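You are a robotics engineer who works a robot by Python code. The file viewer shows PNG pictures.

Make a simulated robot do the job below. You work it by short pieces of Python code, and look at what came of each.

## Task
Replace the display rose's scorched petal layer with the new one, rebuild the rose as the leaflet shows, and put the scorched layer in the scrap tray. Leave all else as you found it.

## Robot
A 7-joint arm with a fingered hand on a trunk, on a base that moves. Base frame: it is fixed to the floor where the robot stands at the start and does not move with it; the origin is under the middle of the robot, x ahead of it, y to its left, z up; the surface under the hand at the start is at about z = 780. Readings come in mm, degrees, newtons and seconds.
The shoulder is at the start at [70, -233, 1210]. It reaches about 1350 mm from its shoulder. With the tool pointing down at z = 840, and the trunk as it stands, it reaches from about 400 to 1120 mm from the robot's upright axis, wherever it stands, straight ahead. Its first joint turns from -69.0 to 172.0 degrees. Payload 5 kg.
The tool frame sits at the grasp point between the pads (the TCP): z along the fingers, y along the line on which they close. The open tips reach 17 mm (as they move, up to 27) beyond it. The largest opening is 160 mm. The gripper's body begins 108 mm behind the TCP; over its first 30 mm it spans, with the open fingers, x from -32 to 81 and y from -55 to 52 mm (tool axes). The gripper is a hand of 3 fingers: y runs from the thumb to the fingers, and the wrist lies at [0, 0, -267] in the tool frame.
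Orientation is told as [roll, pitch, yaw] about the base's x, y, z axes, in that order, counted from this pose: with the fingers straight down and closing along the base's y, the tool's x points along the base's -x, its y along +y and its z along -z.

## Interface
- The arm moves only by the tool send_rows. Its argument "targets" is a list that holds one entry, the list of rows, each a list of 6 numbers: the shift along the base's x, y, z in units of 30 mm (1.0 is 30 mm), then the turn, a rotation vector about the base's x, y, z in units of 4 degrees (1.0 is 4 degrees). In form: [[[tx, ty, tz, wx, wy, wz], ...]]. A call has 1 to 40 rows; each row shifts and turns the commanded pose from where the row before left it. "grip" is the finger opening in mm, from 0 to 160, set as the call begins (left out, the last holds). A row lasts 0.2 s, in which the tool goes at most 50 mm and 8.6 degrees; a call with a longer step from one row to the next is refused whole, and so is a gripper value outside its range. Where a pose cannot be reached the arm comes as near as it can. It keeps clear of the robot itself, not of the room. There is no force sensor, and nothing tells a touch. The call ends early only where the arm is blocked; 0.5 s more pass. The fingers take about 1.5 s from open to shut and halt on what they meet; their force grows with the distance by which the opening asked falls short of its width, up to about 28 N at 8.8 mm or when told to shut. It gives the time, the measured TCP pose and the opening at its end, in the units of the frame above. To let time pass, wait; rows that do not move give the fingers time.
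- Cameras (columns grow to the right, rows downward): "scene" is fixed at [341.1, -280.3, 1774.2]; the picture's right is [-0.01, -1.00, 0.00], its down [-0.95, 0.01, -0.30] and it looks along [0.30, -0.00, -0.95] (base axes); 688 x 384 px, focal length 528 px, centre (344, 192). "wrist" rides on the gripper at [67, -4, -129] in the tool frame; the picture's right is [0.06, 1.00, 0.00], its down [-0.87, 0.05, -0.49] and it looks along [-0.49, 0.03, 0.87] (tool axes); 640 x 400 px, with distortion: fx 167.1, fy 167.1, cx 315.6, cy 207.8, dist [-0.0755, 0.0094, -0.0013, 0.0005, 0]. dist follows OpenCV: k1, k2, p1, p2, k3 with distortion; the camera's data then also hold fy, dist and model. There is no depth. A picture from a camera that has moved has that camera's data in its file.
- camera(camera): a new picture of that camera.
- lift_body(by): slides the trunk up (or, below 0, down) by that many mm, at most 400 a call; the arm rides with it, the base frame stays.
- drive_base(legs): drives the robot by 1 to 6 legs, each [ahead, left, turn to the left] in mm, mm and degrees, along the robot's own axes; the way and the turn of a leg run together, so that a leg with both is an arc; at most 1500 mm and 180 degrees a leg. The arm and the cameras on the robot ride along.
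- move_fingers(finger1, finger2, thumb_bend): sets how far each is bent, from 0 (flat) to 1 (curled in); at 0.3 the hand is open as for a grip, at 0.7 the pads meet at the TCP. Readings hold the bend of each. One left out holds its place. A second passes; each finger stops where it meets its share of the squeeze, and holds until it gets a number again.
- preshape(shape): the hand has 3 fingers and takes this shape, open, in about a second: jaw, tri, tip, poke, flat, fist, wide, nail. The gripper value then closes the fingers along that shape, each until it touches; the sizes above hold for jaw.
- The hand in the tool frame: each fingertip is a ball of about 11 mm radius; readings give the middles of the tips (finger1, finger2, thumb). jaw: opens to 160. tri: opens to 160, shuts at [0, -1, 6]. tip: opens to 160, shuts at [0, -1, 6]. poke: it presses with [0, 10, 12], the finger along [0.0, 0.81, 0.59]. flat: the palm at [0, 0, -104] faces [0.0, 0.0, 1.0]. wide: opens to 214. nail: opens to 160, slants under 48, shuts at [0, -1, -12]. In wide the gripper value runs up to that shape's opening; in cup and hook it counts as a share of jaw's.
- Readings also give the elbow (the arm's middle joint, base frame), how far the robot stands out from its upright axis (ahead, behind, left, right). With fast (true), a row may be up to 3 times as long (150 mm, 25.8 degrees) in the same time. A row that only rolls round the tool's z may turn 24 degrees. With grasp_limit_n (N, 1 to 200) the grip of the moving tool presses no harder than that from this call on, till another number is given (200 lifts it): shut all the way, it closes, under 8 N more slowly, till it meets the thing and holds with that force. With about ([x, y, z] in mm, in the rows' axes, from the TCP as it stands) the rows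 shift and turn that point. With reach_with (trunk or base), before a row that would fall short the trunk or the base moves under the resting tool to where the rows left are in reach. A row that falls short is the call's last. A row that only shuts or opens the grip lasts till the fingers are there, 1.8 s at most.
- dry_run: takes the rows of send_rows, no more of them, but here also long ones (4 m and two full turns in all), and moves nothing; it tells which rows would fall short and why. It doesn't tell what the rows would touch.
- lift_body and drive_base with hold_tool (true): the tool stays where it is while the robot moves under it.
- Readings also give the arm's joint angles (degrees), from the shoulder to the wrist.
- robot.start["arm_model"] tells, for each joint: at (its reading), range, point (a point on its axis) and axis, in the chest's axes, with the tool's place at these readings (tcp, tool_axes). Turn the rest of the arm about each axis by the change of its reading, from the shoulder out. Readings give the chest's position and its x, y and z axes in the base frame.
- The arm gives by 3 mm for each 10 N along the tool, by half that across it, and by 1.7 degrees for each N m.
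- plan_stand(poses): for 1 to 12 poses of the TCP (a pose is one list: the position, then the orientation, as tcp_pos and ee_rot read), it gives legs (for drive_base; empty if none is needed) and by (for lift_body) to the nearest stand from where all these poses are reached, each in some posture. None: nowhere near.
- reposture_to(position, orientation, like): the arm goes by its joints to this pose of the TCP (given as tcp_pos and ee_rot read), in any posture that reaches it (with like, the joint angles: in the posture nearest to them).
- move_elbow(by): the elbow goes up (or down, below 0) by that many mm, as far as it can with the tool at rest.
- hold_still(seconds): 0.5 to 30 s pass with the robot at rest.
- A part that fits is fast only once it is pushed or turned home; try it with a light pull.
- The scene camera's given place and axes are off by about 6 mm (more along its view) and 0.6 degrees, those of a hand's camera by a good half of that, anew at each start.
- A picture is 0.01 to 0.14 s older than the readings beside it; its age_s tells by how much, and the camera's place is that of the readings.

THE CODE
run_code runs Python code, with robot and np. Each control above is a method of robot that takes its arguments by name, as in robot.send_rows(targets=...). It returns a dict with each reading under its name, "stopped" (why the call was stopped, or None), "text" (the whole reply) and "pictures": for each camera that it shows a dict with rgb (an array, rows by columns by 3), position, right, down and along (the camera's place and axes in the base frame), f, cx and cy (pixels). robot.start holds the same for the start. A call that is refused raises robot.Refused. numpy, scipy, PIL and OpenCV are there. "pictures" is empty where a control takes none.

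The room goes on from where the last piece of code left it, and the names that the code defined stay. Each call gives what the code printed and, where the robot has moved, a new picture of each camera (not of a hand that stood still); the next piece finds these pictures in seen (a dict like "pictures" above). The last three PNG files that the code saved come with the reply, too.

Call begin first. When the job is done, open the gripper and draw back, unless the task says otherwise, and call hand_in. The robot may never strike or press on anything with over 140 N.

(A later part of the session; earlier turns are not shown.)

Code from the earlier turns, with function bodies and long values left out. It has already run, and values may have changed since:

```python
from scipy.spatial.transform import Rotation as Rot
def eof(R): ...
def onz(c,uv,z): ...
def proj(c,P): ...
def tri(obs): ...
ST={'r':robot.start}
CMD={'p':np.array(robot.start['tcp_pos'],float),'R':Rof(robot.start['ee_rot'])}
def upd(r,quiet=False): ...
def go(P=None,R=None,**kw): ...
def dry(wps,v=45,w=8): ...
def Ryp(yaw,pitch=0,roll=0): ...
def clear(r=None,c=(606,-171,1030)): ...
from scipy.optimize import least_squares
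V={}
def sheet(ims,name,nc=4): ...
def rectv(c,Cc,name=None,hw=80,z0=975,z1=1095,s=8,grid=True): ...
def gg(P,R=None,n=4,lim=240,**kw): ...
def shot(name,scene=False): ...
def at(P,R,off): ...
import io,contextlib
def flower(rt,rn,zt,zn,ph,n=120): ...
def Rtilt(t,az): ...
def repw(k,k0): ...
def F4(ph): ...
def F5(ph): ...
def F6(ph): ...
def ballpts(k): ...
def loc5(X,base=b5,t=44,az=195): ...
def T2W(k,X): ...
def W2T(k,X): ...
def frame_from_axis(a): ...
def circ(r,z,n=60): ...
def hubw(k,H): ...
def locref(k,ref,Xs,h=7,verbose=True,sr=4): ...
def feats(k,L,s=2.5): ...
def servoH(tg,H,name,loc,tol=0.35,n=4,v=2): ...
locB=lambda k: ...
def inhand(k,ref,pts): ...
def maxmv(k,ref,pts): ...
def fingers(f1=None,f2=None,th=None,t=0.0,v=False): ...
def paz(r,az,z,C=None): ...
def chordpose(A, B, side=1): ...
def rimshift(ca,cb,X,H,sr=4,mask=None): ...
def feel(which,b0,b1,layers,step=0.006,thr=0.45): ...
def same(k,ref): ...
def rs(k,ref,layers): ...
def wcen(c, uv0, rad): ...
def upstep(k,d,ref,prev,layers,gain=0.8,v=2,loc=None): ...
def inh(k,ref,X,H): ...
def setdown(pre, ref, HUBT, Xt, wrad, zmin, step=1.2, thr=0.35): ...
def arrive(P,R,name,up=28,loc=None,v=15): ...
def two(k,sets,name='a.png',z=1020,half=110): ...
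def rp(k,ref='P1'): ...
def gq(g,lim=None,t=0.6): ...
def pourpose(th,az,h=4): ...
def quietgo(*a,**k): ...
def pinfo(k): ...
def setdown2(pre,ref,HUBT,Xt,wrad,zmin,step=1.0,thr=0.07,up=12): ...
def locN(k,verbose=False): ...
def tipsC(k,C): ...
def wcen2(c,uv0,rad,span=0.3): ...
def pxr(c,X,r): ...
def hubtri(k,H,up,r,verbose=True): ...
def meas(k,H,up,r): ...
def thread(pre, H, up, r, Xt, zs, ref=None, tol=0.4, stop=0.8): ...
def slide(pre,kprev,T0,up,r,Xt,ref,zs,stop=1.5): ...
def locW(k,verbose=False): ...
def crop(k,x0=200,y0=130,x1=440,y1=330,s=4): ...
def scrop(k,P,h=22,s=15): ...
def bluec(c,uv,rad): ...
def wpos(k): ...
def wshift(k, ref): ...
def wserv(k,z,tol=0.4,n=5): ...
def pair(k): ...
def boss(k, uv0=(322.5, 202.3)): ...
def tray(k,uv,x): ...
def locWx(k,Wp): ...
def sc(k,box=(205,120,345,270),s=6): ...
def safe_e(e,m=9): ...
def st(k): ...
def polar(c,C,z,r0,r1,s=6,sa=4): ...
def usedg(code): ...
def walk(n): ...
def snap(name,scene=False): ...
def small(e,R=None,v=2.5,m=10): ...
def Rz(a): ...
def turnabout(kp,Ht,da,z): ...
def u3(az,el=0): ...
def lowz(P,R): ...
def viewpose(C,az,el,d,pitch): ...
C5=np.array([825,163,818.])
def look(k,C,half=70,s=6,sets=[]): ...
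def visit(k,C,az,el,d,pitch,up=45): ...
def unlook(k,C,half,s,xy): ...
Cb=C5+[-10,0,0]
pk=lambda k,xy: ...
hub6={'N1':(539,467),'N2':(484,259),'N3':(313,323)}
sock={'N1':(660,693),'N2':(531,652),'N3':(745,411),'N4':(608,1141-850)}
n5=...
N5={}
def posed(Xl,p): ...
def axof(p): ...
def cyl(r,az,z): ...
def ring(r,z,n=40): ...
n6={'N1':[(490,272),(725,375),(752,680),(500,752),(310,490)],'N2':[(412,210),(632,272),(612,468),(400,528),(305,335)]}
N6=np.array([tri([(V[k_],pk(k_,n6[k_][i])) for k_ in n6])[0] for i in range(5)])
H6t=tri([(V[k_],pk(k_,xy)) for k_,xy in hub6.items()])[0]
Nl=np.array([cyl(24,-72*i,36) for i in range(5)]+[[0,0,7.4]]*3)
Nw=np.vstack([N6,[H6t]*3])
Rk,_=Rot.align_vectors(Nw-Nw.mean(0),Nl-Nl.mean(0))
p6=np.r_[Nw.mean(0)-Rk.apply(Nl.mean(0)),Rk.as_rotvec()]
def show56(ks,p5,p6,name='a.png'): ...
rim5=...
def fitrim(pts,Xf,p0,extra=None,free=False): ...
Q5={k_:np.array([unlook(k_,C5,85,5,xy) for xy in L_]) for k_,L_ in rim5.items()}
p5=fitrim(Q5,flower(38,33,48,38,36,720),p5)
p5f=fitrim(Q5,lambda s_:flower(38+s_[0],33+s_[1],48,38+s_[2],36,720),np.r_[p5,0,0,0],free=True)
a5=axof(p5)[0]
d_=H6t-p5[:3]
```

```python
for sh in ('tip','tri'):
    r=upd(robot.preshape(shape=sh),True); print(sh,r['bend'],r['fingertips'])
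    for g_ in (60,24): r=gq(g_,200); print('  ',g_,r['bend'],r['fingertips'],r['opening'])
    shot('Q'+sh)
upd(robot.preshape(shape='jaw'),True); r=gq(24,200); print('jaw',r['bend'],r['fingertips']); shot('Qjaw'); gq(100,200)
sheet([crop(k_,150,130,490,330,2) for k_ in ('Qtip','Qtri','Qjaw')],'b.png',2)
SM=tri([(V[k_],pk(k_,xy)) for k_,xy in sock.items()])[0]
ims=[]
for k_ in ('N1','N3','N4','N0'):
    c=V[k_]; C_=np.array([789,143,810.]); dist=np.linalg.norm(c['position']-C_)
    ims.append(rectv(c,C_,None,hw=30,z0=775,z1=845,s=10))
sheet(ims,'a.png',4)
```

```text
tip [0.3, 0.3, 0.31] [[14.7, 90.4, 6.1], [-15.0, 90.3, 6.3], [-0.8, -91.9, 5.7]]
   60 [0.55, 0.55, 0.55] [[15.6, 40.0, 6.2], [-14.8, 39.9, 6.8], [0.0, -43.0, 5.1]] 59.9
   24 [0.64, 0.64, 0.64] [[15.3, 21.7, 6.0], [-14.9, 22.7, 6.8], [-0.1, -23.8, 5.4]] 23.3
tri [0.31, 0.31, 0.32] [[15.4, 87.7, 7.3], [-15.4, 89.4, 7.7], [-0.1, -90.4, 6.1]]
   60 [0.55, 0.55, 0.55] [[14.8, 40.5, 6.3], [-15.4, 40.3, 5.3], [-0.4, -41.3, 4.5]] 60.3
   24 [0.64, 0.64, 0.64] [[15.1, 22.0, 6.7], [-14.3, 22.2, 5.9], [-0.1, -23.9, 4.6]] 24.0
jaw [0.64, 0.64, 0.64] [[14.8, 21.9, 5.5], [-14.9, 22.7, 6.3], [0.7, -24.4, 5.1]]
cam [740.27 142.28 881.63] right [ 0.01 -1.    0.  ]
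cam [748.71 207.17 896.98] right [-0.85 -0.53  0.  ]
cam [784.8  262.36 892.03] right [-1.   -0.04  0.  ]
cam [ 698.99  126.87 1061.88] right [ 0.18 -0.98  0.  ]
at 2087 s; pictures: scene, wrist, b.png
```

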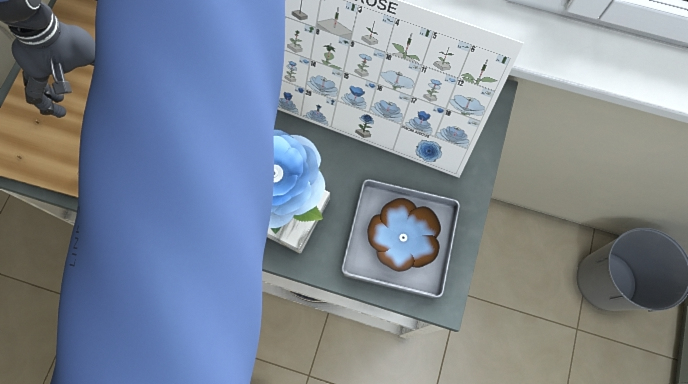

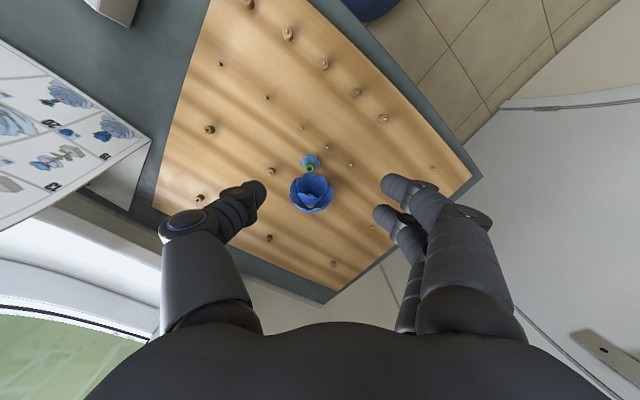

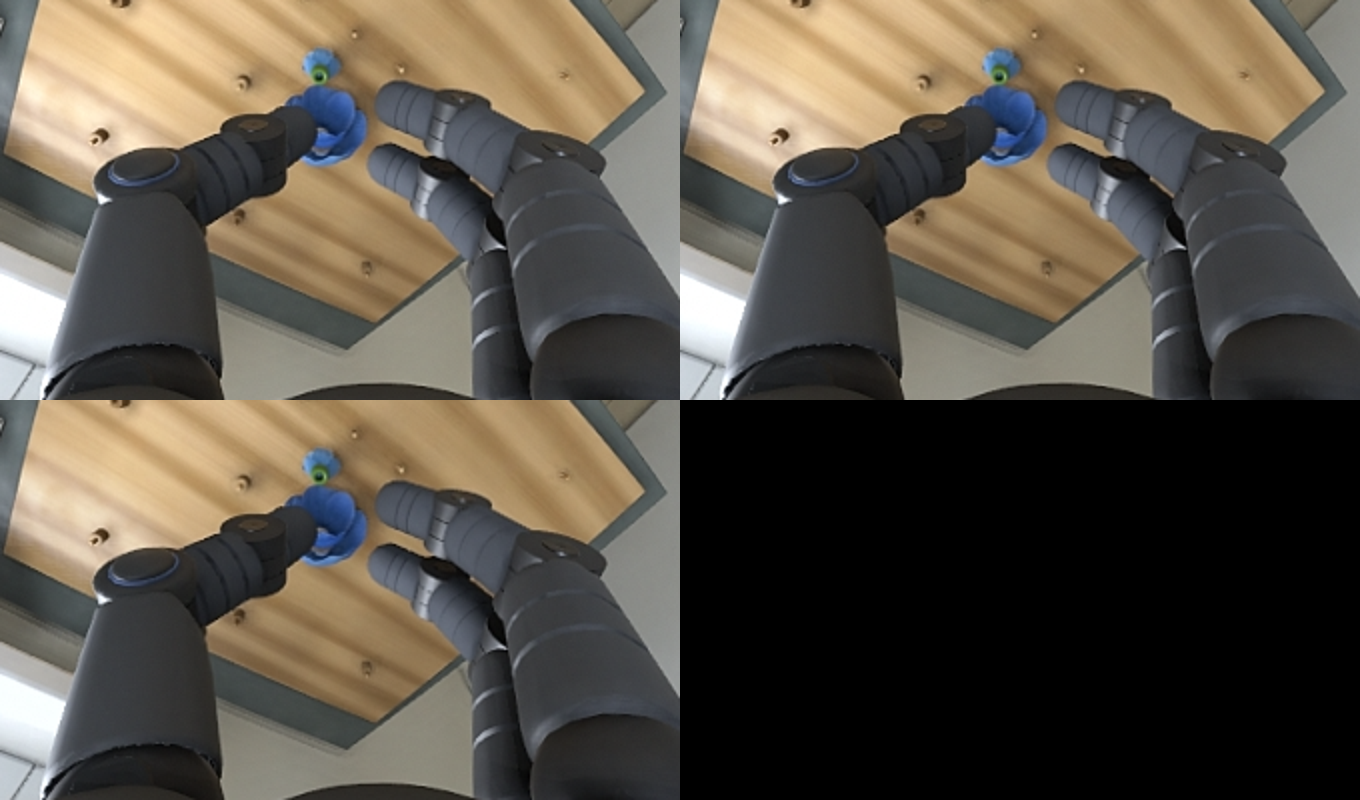

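```python
print(SM,[im.size for im in ims])
sheet(ims[:3],'c.png',3)
```

```text
[791.18 142.56 832.32] [(600, 700), (600, 700), (600, 700), (600, 700)]
at 2087 s; pictures: c.png
```

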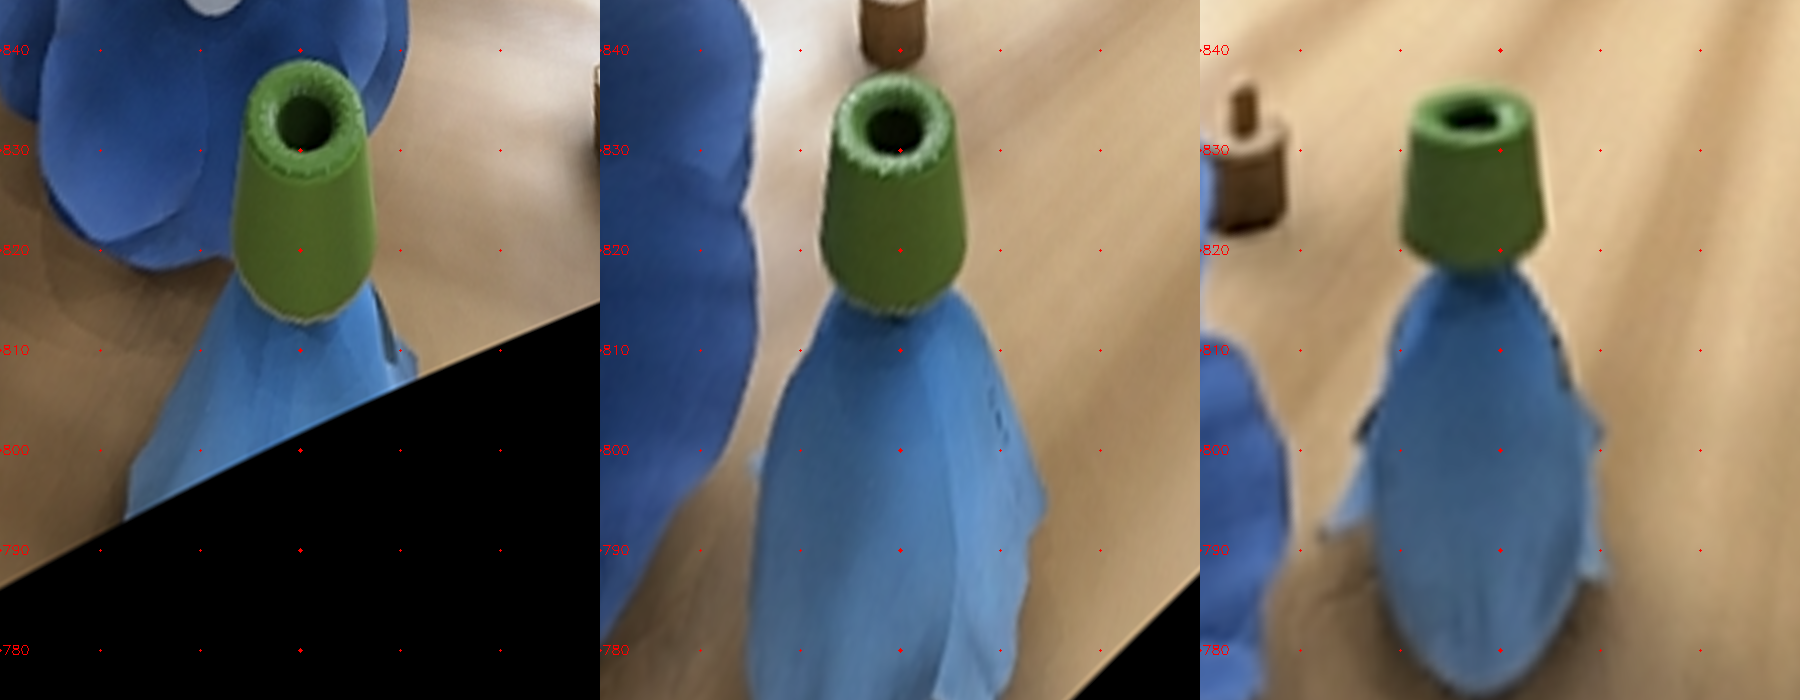

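```python
print('f1',tray('Qjaw',(382.5,178.5),27),tray('Qjaw',(432.5,205),28),'th',tray('Qjaw',(279,194),13),tray('Qjaw',(226,215),15))
print('open100', ST['r']['fingertips']); snap('Q100')
crop('Q100',140,140,520,340,4).save('b.png')
PINS=[(702,-18),(719,50),(747,116),(762,165),(776,213),(724,359),(801,337),(879,317)]
ims=[]
with contextlib.redirect_stdout(io.StringIO()):
    for k_,pp in (('N4',(762,165)),('N4',(747,116)),('N4',(776,213)),('N4',(867,177)),('N1',(801,337)),('N1',(879,317))):
        ims.append(rectv(V[k_],np.r_[pp,790],None,hw=15,z0=775,z1=820,s=10))
sheet(ims,'c.png',6)
```

```text
f1 [ 27.    41.34 -18.01] [ 28.    54.01 -57.95] th [ 13.   -31.9  -24.01] [ 15.   -53.94 -57.49]
open100 [[14.8, 61.3, 6.9], [-15.3, 61.3, 7.1], [-0.6, -61.7, 4.4]]
at 2087 s; pictures: b.png, c.png
```

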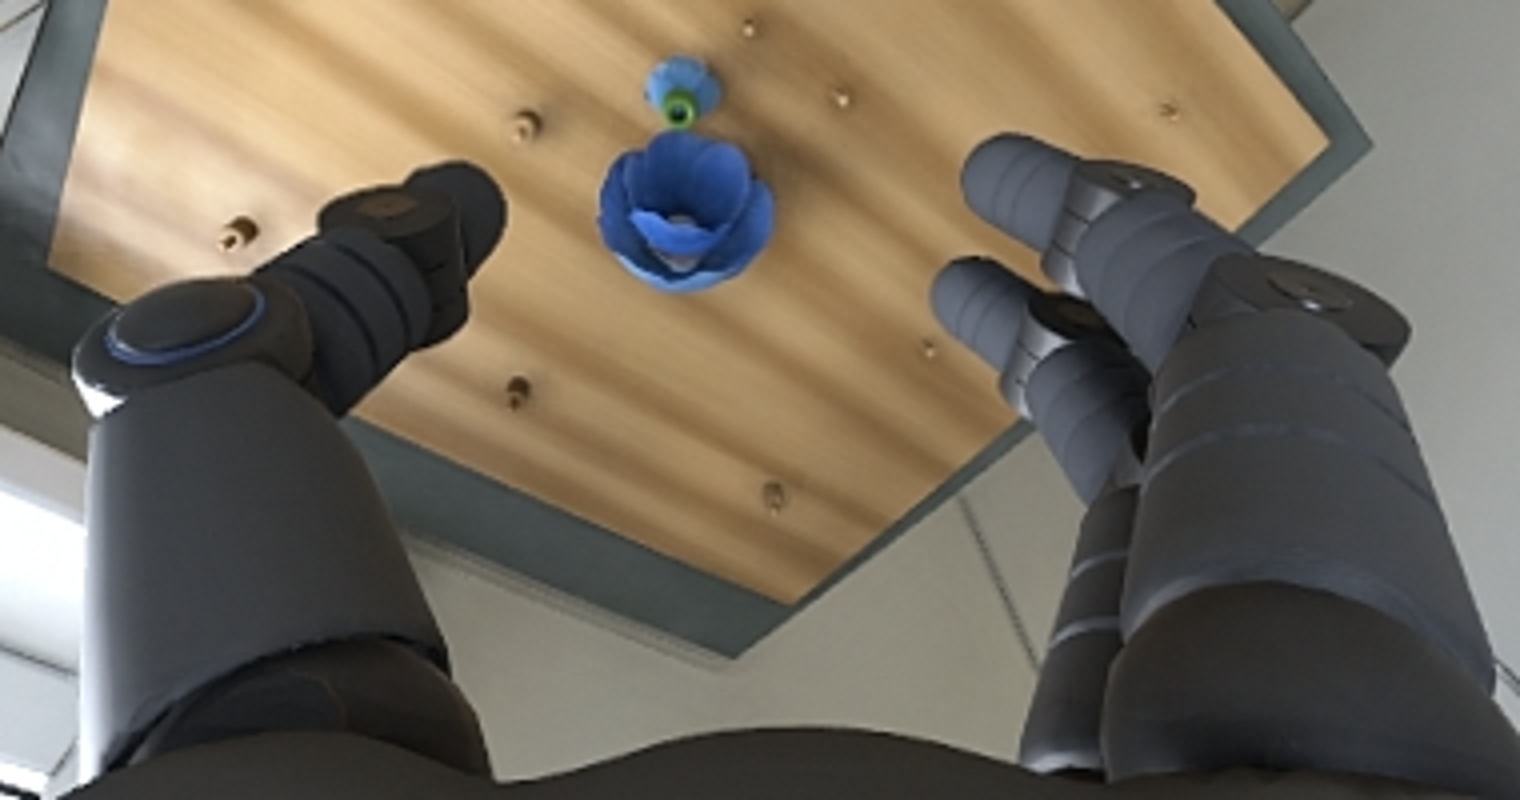

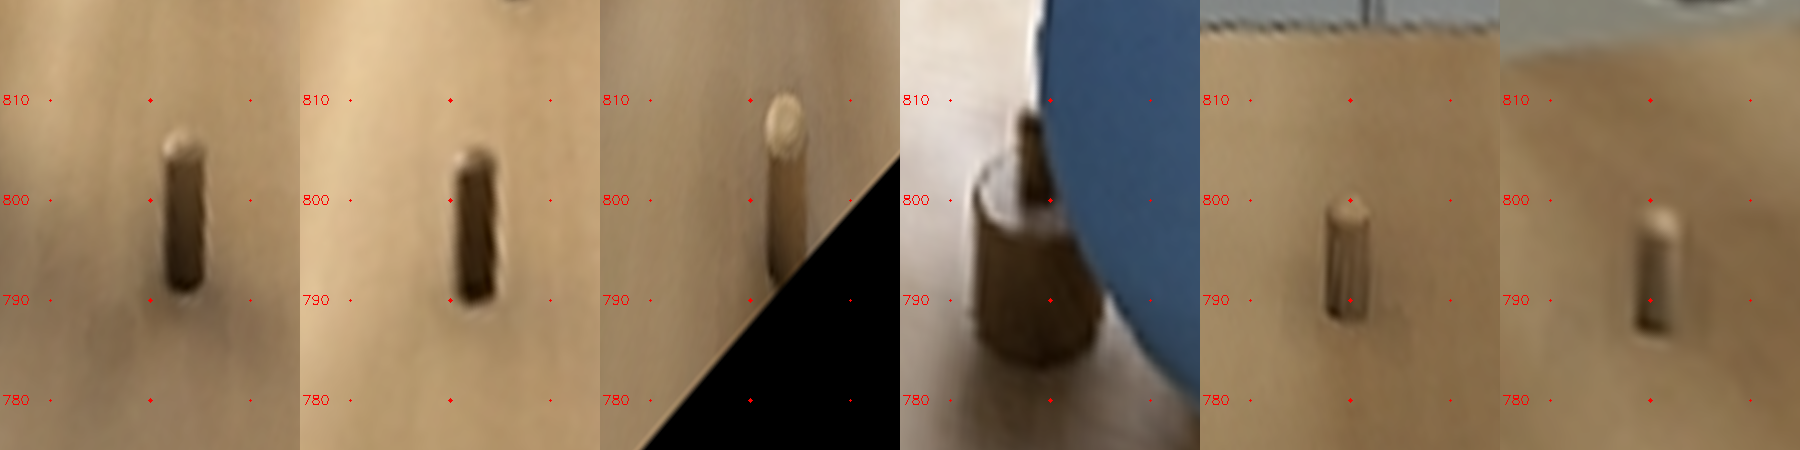

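```python
def handpts(y1,y2,yt):
    out=[]
    def chain(J):
        for (a_,ra),(b_,rb) in zip(J[:-1],J[1:]):
            for t_ in np.linspace(0,1,7): out.append(np.r_[np.array(a_)*(1-t_)+np.array(b_)*t_,ra+(rb-ra)*t_])
    for x_,y_ in ((15,y1),(-15,y2)): chain([((x_,y_,6.3),11),((x_,y_+19-0.12*(y_-22),-18),12),((x_,54+0.6*(y_-22),-57),13),((x_,42,-110),14)])
    chain([((0,-yt,4.7),12),((0,-yt-8,-24),13.5),((0,-54-0.6*(yt-24),-57),16),((0,-35,-110),18)])
    for z_ in (-118,-140,-165):
        for x_ in (-22,0,22):
            for y_ in (-43,-20,0,20,43): out.append([x_,y_,z_,13])
    for z_ in (-118,-140): out+= [[68,-10,z_,15],[68,10,z_,15],[45,0,z_,20]]
    out+=[[0,0,-200,48],[0,0,-235,52],[0,0,-267,62]]
    return np.array(out,float)
BIG=[(867,177),(834,87),(796,-22),(979,110),(1014,281),(925,-37),(626,6),(643,61),(660,118),(675,173),(688,228)]
PINS=[(702,-18),(719,50),(744,113),(759,162),(773,211),(724,359),(801,337),(879,317)]
OBS=np.array([[*pp,z_,2] for pp in PINS for z_ in (790,794,798)]+[[*pp,z_,r_] for pp in BIG for z_,r_ in ((793,9),(803,2),(807,2))],float)
def cup(zs,rs,Xr):
    out=[]
    for X_ in Xr[::2]:
        a_=np.arctan2(X_[1],X_[0]); out.append(X_)
        for z_ in np.arange(0,X_[2],3): r_=np.interp(z_,zs,rs); out.append([r_*np.cos(a_),r_*np.sin(a_),z_])
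    return np.array(out)
CUP5=cup([0,5,15,27,38,48],[7.5,13,24,31,35,38],F5(36)); CUP6=cup([0,5,15,27,36,43],[7.5,11,18,22.5,25,27],F6(36))
def clr(P,R,ys,clouds=()):
    Hh=handpts(*ys); Wp=Hh[:,:3]@R.T+P; rr=Hh[:,3]
    o=[(Wp[:,2]-rr).min()-787,(np.linalg.norm(Wp[:,None]-OBS[None,:,:3],axis=2)-rr[:,None]-OBS[None,:,3]).min()]
    for C_ in clouds: o.append((np.linalg.norm(Wp[:,None]-C_[None],axis=2)-rr[:,None]).min())
    return np.round(o,1)
def pinchpose(M,th,A,D,side=-1):
    # M: middle between the two ball centres, D their distance; the pinch line is level and across azimuth A
    s_=np.degrees(np.arcsin(15/D)); R_=Rtilt(th,A)@Ryp(A-side*s_); return at(M,R_,[7.5*side,-0.8,5.6]),R_,np.sqrt(D*D-225)/2
BUD=np.array([791.3,142.7,787.])
W5=posed(CUP5,p5); W6=posed(CUP6,p6)
for A_ in (175,185,195,205,215):
    for h_ in (17,21):
        P_,R_,y_=pinchpose(BUD+[0,0,h_],60,A_,47); print(A_,h_,clr(P_,R_,(60,y_+8,y_+8),(W5,W6)),clr(P_,R_,(60,y_,y_),(W5,W6)))
```

```text
175 17 [ 3.5 11.7  4.1  1.6] [5.7 8.7 5.3 1.5]
175 21 [ 7.5 14.   5.7  1.2] [ 9.7 11.6  7.6  2.1]
185 17 [3.5 6.4 9.3 6.7] [5.7 4.7 8.7 5.3]
185 21 [ 7.5  9.  10.5  6.5] [ 9.7  8.1 10.7  5.7]
195 17 [ 3.5  1.6 14.3 11.7] [ 5.7  1.9 12.4  9.3]
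195 21 [ 7.5  4.8 15.3 11.7] [ 9.7  5.5 14.1  9.6]
205 17 [ 3.5 -2.2 11.2 12.6] [ 5.7  0.4 11.5  9.4]
205 21 [ 7.5  1.3 11.9 11.6] [ 9.7  4.1 12.3  9.8]
215 17 [ 3.5 -4.6  4.1  7.6] [5.7 0.3 4.1 5.6]
215 21 [ 7.5 -1.   5.2  6.3] [9.7 3.8 5.2 6.2]
at 2087 s; pictures: none, as the robot has not moved
```

```python
AB=188; PB1,RB1,yB=pinchpose(BUD+[0,0,19],60,AB,47); print(PB1,eof(RB1),yB)
print([clr(PB1+[0,0,z_],RB1,(65,yB+9,yB+9),(W5,W6)) for z_ in (0,10,20,30,45,60)])
gq(64,200); fingers(f1=0.42,v=True)
with contextlib.redirect_stdout(io.StringIO()):
    gg(np.r_[790,160,980],Ryp(110),n=3,v=30,w=8); gg(np.r_[795,160,960],Ryp(206.6),n=3,v=30,w=8)
dry([(PB1+[0,0,110],RB1),(PB1,RB1)])
```

```text
[789.92 144.16 815.18] [  28.93   55.16 -138.04] 22.271057451320086
[array([ 5.2,  6.5, 11.5,  8.5]), array([15.2, 14. , 15.9,  9.7]), array([25.2, 22.3, 22.4, 13.8]), array([35.2, 30.9, 26. , 19.7]), array([50.2, 44.3, 32.4, 25.9]), array([65.2, 58. , 40.2, 33.5])]
fingers {'finger1': 0.42} [0.42, 0.54, 0.54] [[15.6, 66.0, 6.0], [-15.3, 42.3, 6.2], [0.3, -44.6, 5.2]] 95.5
every row is in reach
fingertips at the last pose, as now bent (base frame): [[819.0, 90.0, 846.0], [800.0, 100.0, 813.0], [783.0, 184.0, 799.0]]
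at 2098 s; pictures: scene, wrist
```

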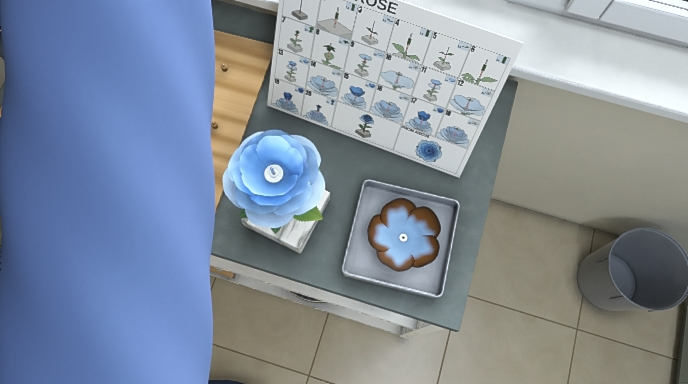

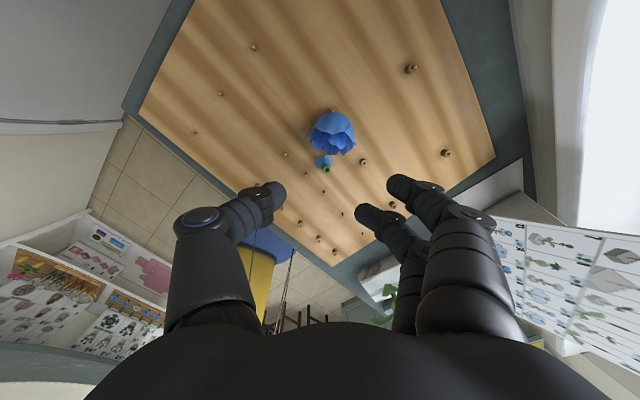

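```python
gq(42,200); fingers(f1=0.42,v=True)
gg(PB1+[0,0,110],RB1,n=4,v=25,w=5,lim=200)
go(PB1+[0,0,45],RB1,v=8); shot('R0',True); print(V['R0']['tcp']-PB1,eof(V['R0']['R']),clear())
def budpts(mouth,axis):
    Rb=Rot.align_vectors([axis],[[0,0,1]])[0].as_matrix()
    return np.vstack([ring(6,0,16),ring(7.2,11,16),ring(12,26,20),ring(12,45,20)])@Rb.T+mouth
BP=budpts(np.r_[BUD[:2],832.3],[0,0,-1])
look('R0',BUD+[0,0,35],90,5,[(BP,(255,0,0))]).save('a.png')
```

```text
fingers {'finger1': 0.42} [0.42, 0.59, 0.59] [[14.5, 65.8, 6.8], [-14.7, 31.8, 5.3], [0.4, -32.9, 5.0]] 84.6
t 2105.9 tcp [790.3, 145.1, 926.6] rot [32.5, 54.9, -136.0] open 85.2 stop None J [93.3, 9.8, -127.8, 113.1, -61.5, -71.7, -102.5]
[372, 281, 301, 299, 300]
t 2108.1 tcp [790.5, 144.9, 861.1] rot [32.6, 54.9, -136.1] open 85.2 stop None J [92.1, 5.1, -136.9, 108.4, -49.3, -72.6, -105.3]
[ 0.43  1.34 45.13] [  32.48   54.99 -136.12] [360, 259, 303, 303, 308]
at 2109 s; pictures: scene, wrist, a.png
```

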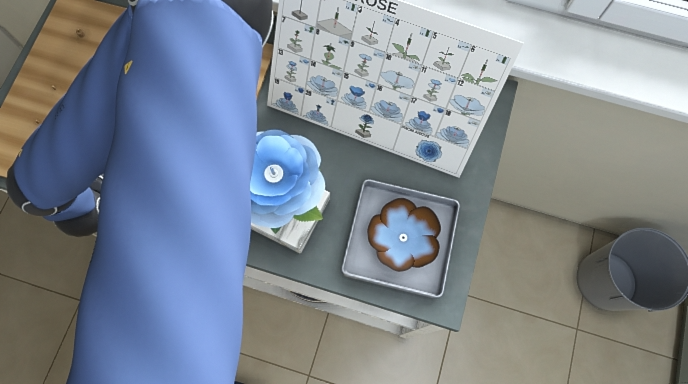

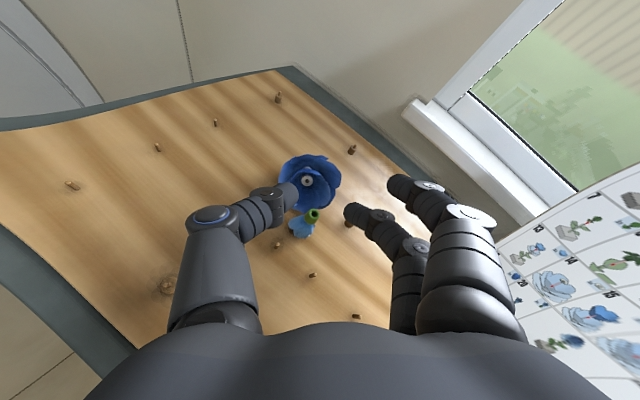

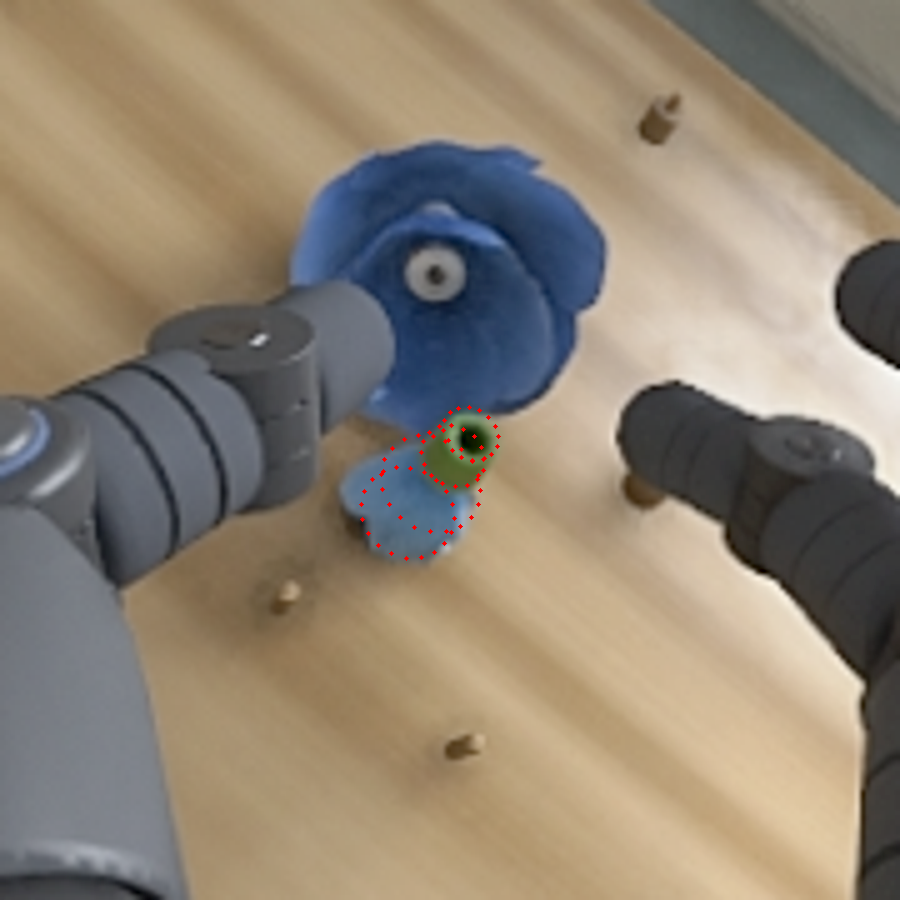

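```python
def rerr(k,R_): return np.degrees(Rot.from_matrix(R_@V[k]['R'].T).as_rotvec())
def toward(k,P_,R_,v=4,m=50,gain=1.0):
    e_=(np.array(P_)-V[k]['tcp'])*gain; assert np.abs(e_).max()<m and np.abs(rerr(k,R_)).max()<6,(e_,rerr(k,R_))
    quietgo(CMD['p']+e_,R_@V[k]['R'].T@CMD['R'],v=v,w=2)
print(rerr('R0',RB1))
toward('R0',PB1+[0,0,20],RB1); shot('R1'); print(V['R1']['tcp']-PB1,rerr('R1',RB1))
toward('R1',PB1+[0,0,6],RB1,v=3); shot('R2'); print(V['R2']['tcp']-PB1,rerr('R2',RB1))
toward('R2',PB1,RB1,v=2); shot('R3'); print(V['R3']['tcp']-PB1,rerr('R3',RB1),ballpts('R3')-BUD)
sheet([look(k_,BUD+[0,0,25],70,6,[(BP,(255,0,0))]) for k_ in ('R1','R3')],'a.png',2)
```

```text
[1.6  1.26 0.99]
[-1.54 -1.46 20.5 ] [0.51 0.2  0.17]
[0.47 0.75 5.74] [-0.08 -0.4   0.03]
[-0.59 -1.01 -0.32] [-0.16  0.08  0.01] [[ 29.05 -53.56  54.44]
 [  5.55 -33.65  21.85]
 [ -7.03  31.38  16.67]]
at 2115 s; pictures: scene, wrist, a.png
```

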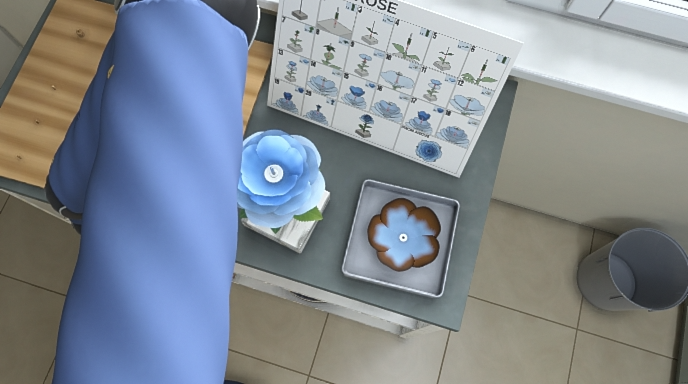

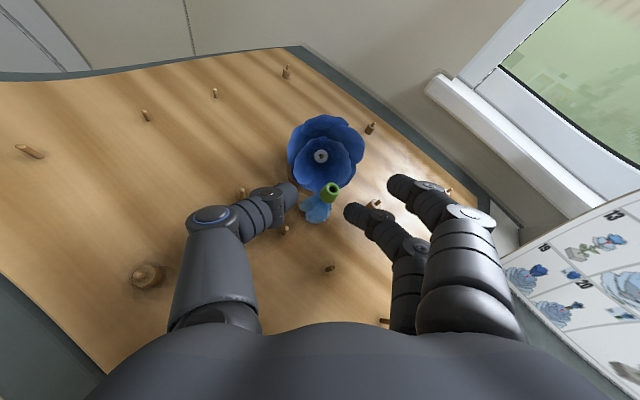

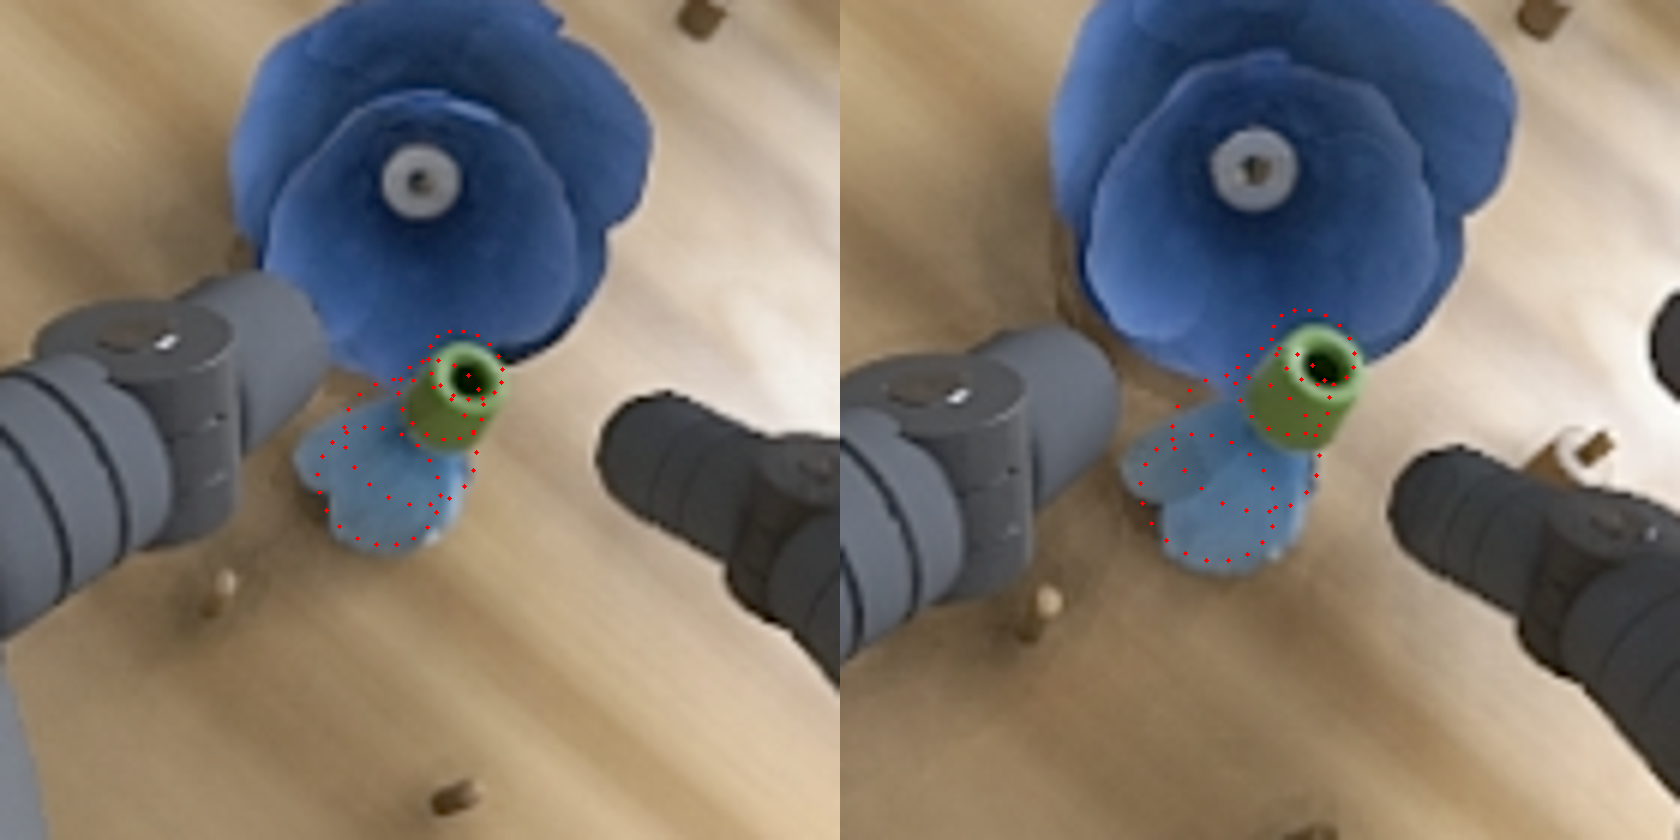

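```python
qs={'R0':unlook('R0',BUD+[0,0,35],90,5,(470,437)),'R1':unlook('R1',BUD+[0,0,25],70,6,(469,376)),'R3':unlook('R3',BUD+[0,0,25],70,6,(484,362))}
print(tri([(V[k_],q_) for k_,q_ in qs.items()]))
for z_ in (832.3,830,828): print(z_,[onz(V[k_],q_,z_)[:2] for k_,q_ in qs.items()])
h6={'R0':unlook('R0',BUD+[0,0,35],90,5,(435,273)),'R1':unlook('R1',BUD+[0,0,25],70,6,(421,181)),'R3':unlook('R3',BUD+[0,0,25],70,6,(414,169))}
print([(proj(V[k_],H6t)[0]-q_) for k_,q_ in h6.items()],[(proj(V[k_],SM)[0]-q_) for k_,q_ in qs.items()])
print(tri([(V[k_],q_) for k_,q_ in h6.items()]))
```

```text
(array([792.19, 141.14, 829.34]), [1.0, 0.2, 1.0])
832.3 [array([790.45, 142.64]), array([789.68, 141.64]), array([789.72, 140.68])]
830 [array([791.91, 142.25]), array([791.4 , 141.27]), array([791.78, 140.24])]
828 [array([793.18, 141.91]), array([792.9 , 140.96]), array([793.57, 139.87])]
[array([ 0.09, -0.2 ]), array([-0.83, -1.24]), array([-1.38, -1.69])] [array([ 0.3 , -0.54]), array([-0.41, -1.71]), array([-1.59, -2.37])]
(array([853.01, 161.38, 800.98]), [1.1, 0.3, 0.9])
at 2115 s; pictures: none, as the robot has not moved
```

```python
def setlim(n): upd(robot.send_rows(targets=[[[0]*6]],grasp_limit_n=n),True)
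setlim(3); print(ST['r']['bend'])
def greenc(k,uv,rad=12):
    x0,y0=np.round(uv).astype(int); P_=V[k]['rgb'][y0-rad:y0+rad+1,x0-rad:x0+rad+1].astype(float)
    w=np.clip((P_[...,1]-np.maximum(P_[...,0],P_[...,2]))/(P_[...,1]+10)-0.06,0,0.1); yy,xx=np.mgrid[-rad:rad+1,-rad:rad+1]
    return np.array([x0+(w*xx).sum()/w.sum(),y0+(w*yy).sum()/w.sum()])
shot('R4'); g0=greenc('R4',qs['R3']+[-2,3],16); ims=[]
for b_ in (0.615,0.635,0.65,0.665,0.68,0.70):
    r=fingers(f2=b_,th=b_); snap('R5'); print(b_,r['bend'],r['fingertips'][1:],greenc('R5',g0,16)-g0); ims.append(crop('R5',270,160,380,250,5))
sheet(ims,'a.png',3)
```

```text
[0.42, 0.59, 0.59]
0.615 [0.42, 0.61, 0.61] [[-15.1, 29.1, 6.2], [0.4, -30.3, 5.2]] [0.02 0.05]
0.635 [0.42, 0.63, 0.64] [[-14.4, 25.2, 6.9], [0.1, -26.1, 5.7]] [0.08 0.03]
0.65 [0.42, 0.64, 0.65] [[-15.2, 22.9, 6.8], [-0.2, -22.3, 4.8]] [2.48 1.01]
0.665 [0.42, 0.63, 0.66] [[-15.2, 22.9, 6.8], [-0.3, -21.0, 4.9]] [3.31 0.73]
0.68 [0.42, 0.62, 0.67] [[-14.2, 25.1, 8.4], [-0.3, -19.9, 6.1]] [5.23 0.25]
0.7 [0.42, 0.6, 0.69] [[-15.8, 27.6, 9.4], [0.1, -16.6, 5.9]] [9.06 0.52]
at 2121 s; pictures: scene, wrist, a.png
```

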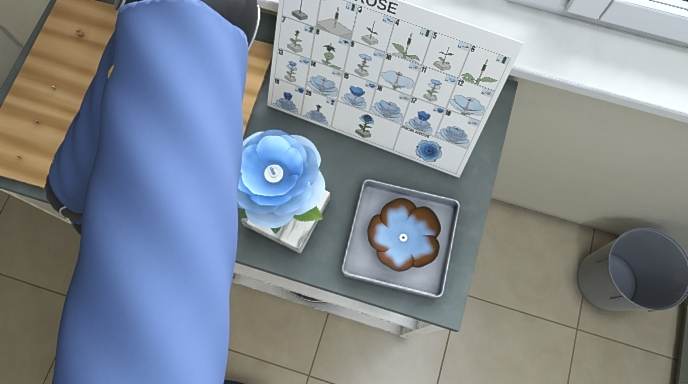

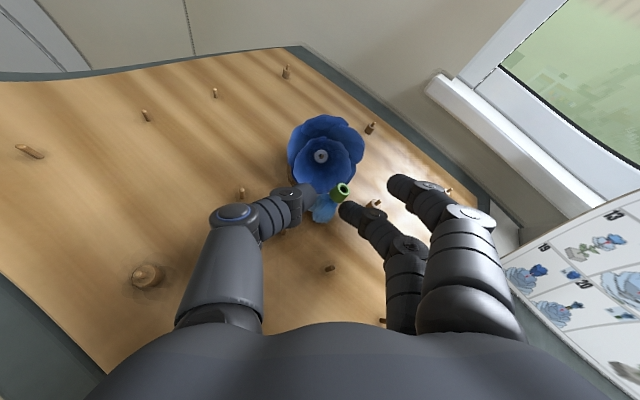

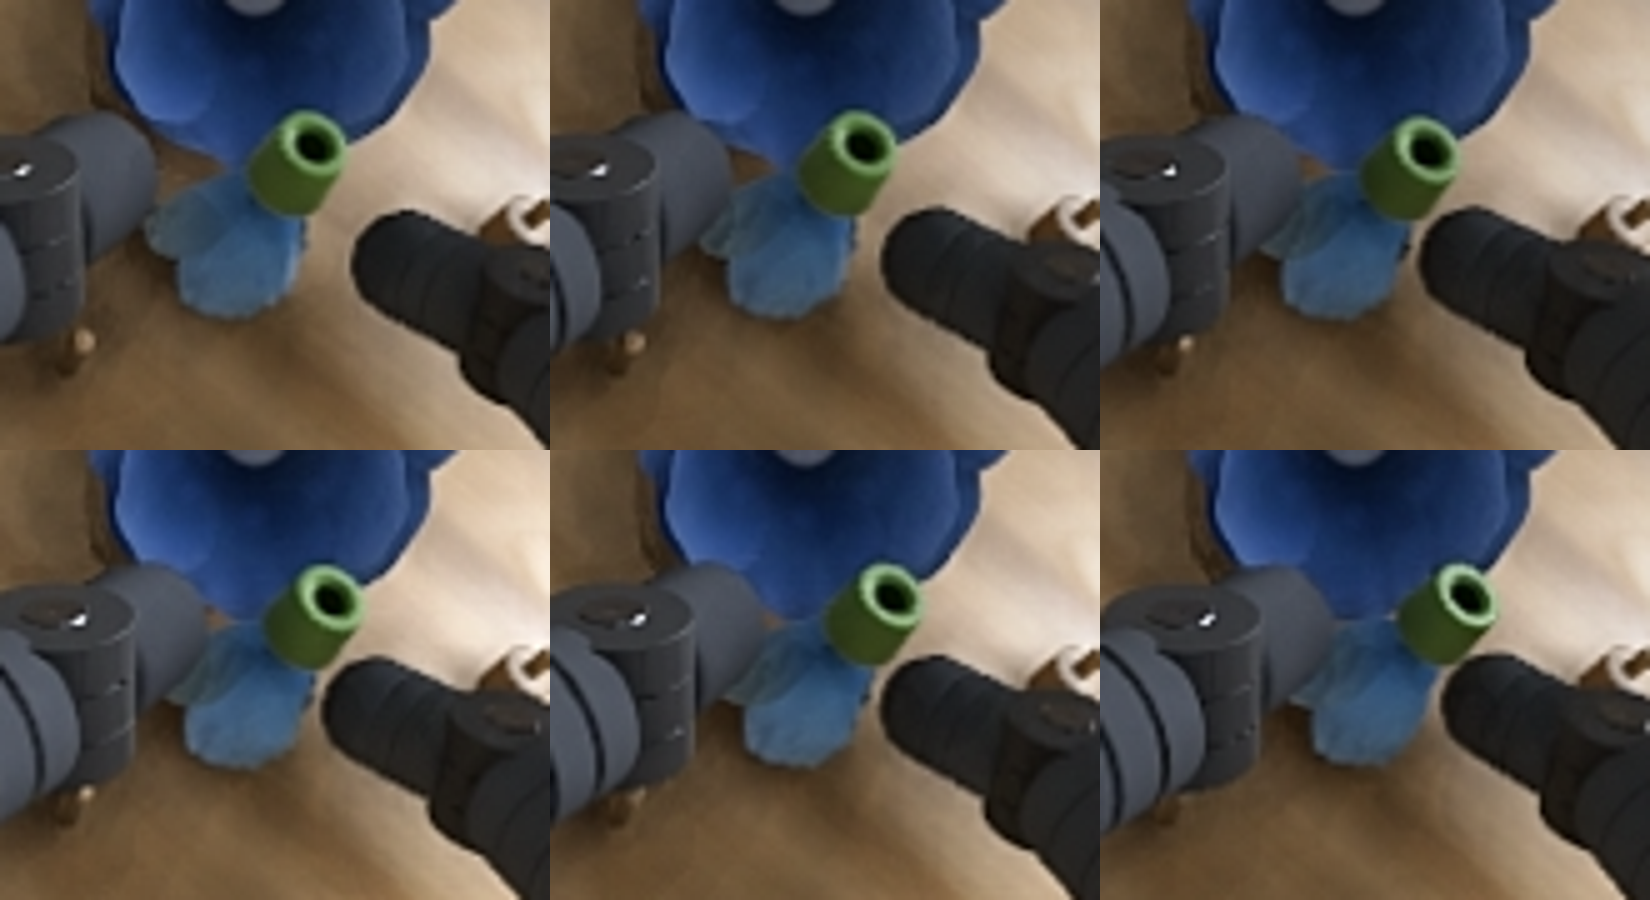

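```python
shot('R5'); g0=greenc('R5',g0+[9,0],16)
small([-1,0,6],v=2); shot('R6'); print(greenc('R6',g0,16)-g0,ST['r']['fingertips'])
quietgo(CMD['p']+[-8,-1,25],None,v=4); shot('R7'); print(greenc('R7',g0,16)-g0,ST['r']['fingertips'])
sheet([crop(k_,270,160,380,250,5) for k_ in ('R5','R6','R7')],'a.png',3)
```

```text
[-0.01  0.54] [[14.5, 65.8, 6.8], [-15.8, 27.6, 9.4], [0.7, -15.8, 5.5]]
[0.05 0.69] [[14.5, 65.8, 6.8], [-15.8, 27.6, 9.4], [0.7, -15.8, 5.5]]
at 2126 s; pictures: scene, wrist, a.png
```

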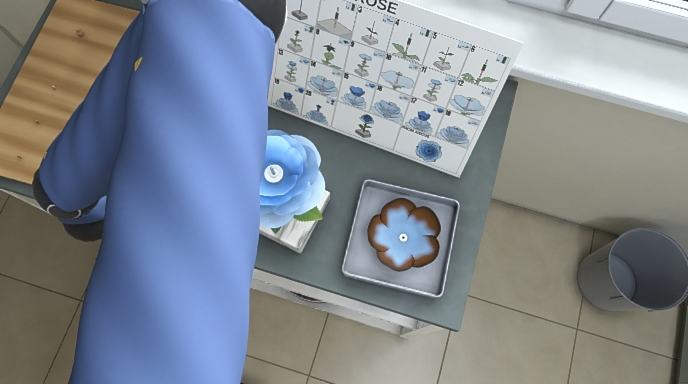

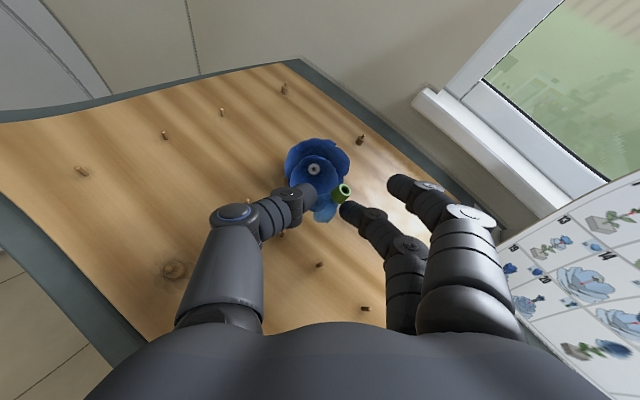

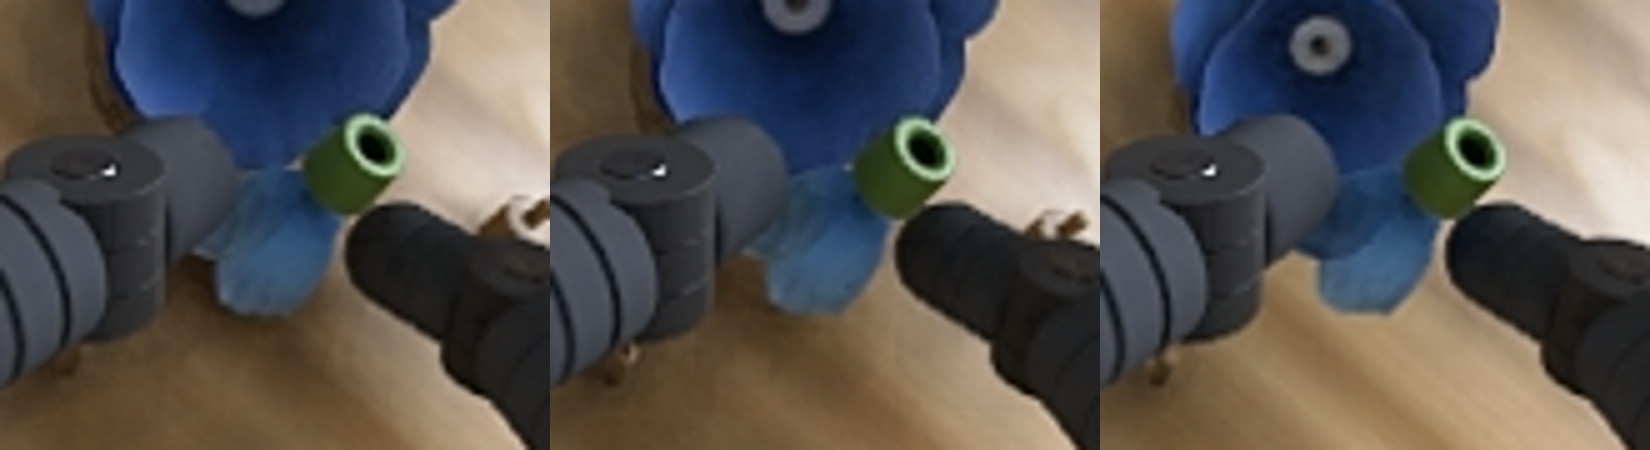

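```python
MB=np.array([-7.7,6.4,7.5]); AXB=V['R5']['R'].T@np.array([0,0,1.])
def Rp(th,A=AB,s=19.5): return Rtilt(th,A)@Ryp(A+s)
gg(CMD['p']+[-10,10,45],None,n=1,v=10,lim=200)
SPOT=np.array([725,290,787.])
gg(at(SPOT+[0,0,85],Rp(30),MB),Rp(30),n=3,v=15,w=3,lim=200)
gg(at(SPOT+[0,0,45],Rp(0),MB),Rp(0),n=2,v=10,w=3,lim=200)
shot('S0',True); print(greenc('S0',g0,16)-g0,ST['r']['fingertips'],rerr('S0',Rp(0)),T2W('S0',MB)[0]-SPOT,V['S0']['R']@AXB)
BT=budpts(MB+AXB*25,-AXB)
look('S0',T2W('S0',MB)[0],70,6,[(T2W('S0',BT),(255,0,0))]).save('a.png')
```

```text
t 2126.9 tcp [771.4, 152.4, 891.5] rot [29.0, 55.4, -137.8] open 68.8 stop None J [89.5, 11.6, -130.1, 112.4, -44.1, -75.1, -117.7]
[353, 245, 297, 301, 303]
  ERR [-0.87  3.08  0.6 ]
t 2130.6 tcp [725.0, 299.0, 883.2] rot [13.6, 28.1, -148.5] open 68.9 stop None J [87.3, -0.1, -111.4, 99.3, -72.3, -37.2, -108.3]
[342, 338, 474, 469, 469]
t 2133.3 tcp [728.8, 299.1, 840.4] rot [2.1, 0.2, -151.3] open 68.9 stop None J [85.1, -2.1, -109.4, 79.0, -71.7, -3.0, -127.1]
[333, 333, 503, 496, 495]
[0.4  1.13] [[14.5, 65.8, 6.8], [-15.8, 27.6, 9.4], [0.7, -15.8, 5.5]] [ 1.71  1.28 -1.15] [-0.27  0.87 46.19] [0.84 0.17 0.51]
at 2134 s; pictures: scene, wrist, a.png
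```

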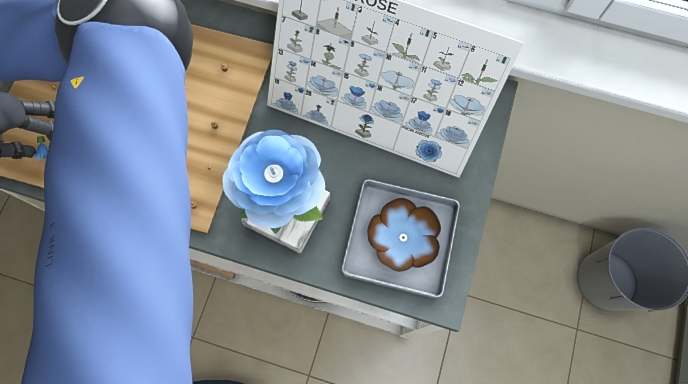

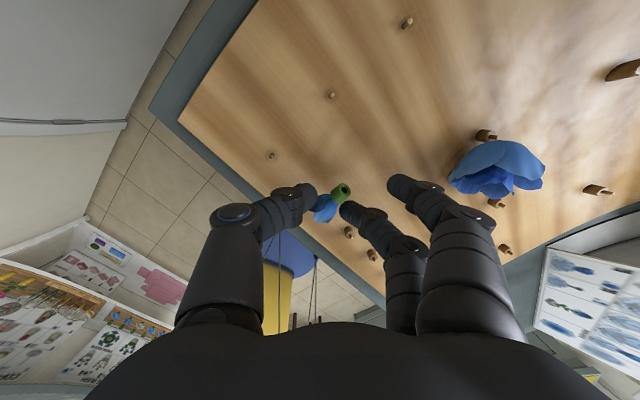

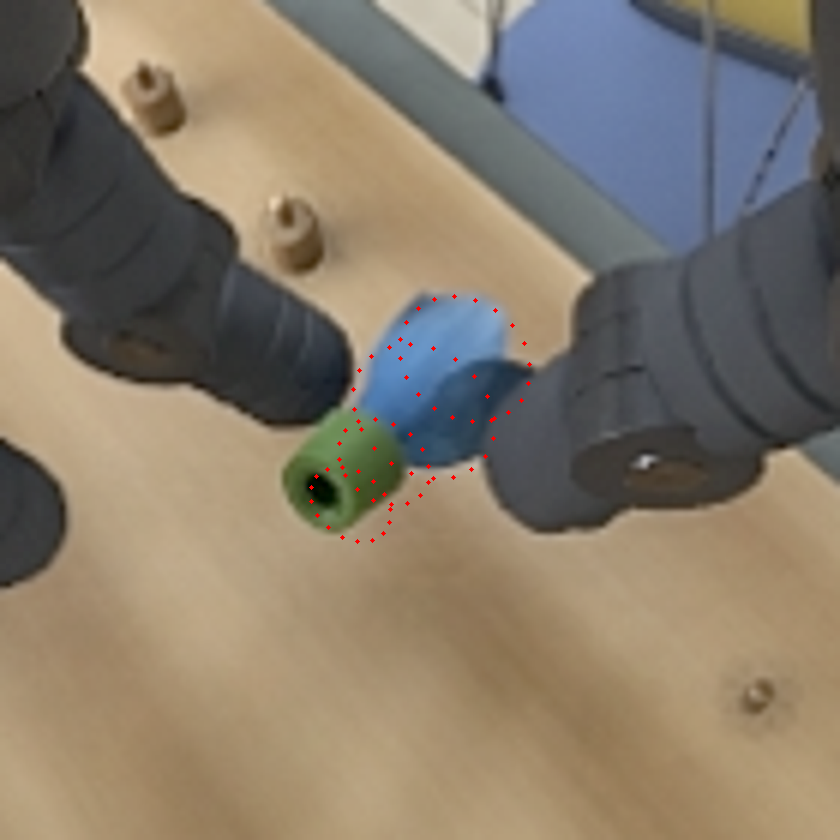

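```python
RS=Rp(0); ims=[]
toward('S0',at(SPOT+[0,0,26],RS,MB),RS,v=4); shot('S1'); g0=greenc('S1',g0,16); kp='S1'; print(T2W(kp,MB)[0]-SPOT)
for i,(h_,dx) in enumerate([(22,0),(20,0),(18,2.5),(16.5,4.5),(15,6)]):
    e_=SPOT+u3(AB+180-10)*dx+[0,0,h_]-T2W(kp,MB)[0]; small(e_*[.7,.7,0.9],v=1.2,m=6); kp='S%d'%(2+i); shot(kp)
    print(kp,T2W(kp,MB)[0]-SPOT,greenc(kp,g0,18)-g0,ST['r']['fingertips'][1:]); ims.append(crop(kp,270,150,380,250,5))
sheet([crop('S1',270,150,380,250,5)]+ims,'a.png',3)
```

```text
[ 0.48  1.37 26.91]
S2 [ 0.57 -0.3  22.89] [-0.   -0.04] [[-15.8, 27.6, 9.4], [0.7, -15.8, 5.5]]
S3 [-0.23  0.61 18.05] [-1.23 -1.27] [[-15.8, 27.6, 9.4], [0.1, -15.8, 5.0]]
S4 [ 1.98 -0.22 19.12] [-1.51 -1.76] [[-15.8, 27.6, 9.4], [0.1, -15.8, 5.0]]
S5 [ 4.01  0.59 16.92] [-2.11 -3.5 ] [[-15.7, 26.5, 10.1], [0.1, -15.8, 5.0]]
S6 [ 5.87  0.52 15.69] [-2.78 -3.3 ] [[-15.4, 27.6, 9.6], [0.2, -13.4, 5.9]]
at 2143 s; pictures: scene, wrist, a.png
```

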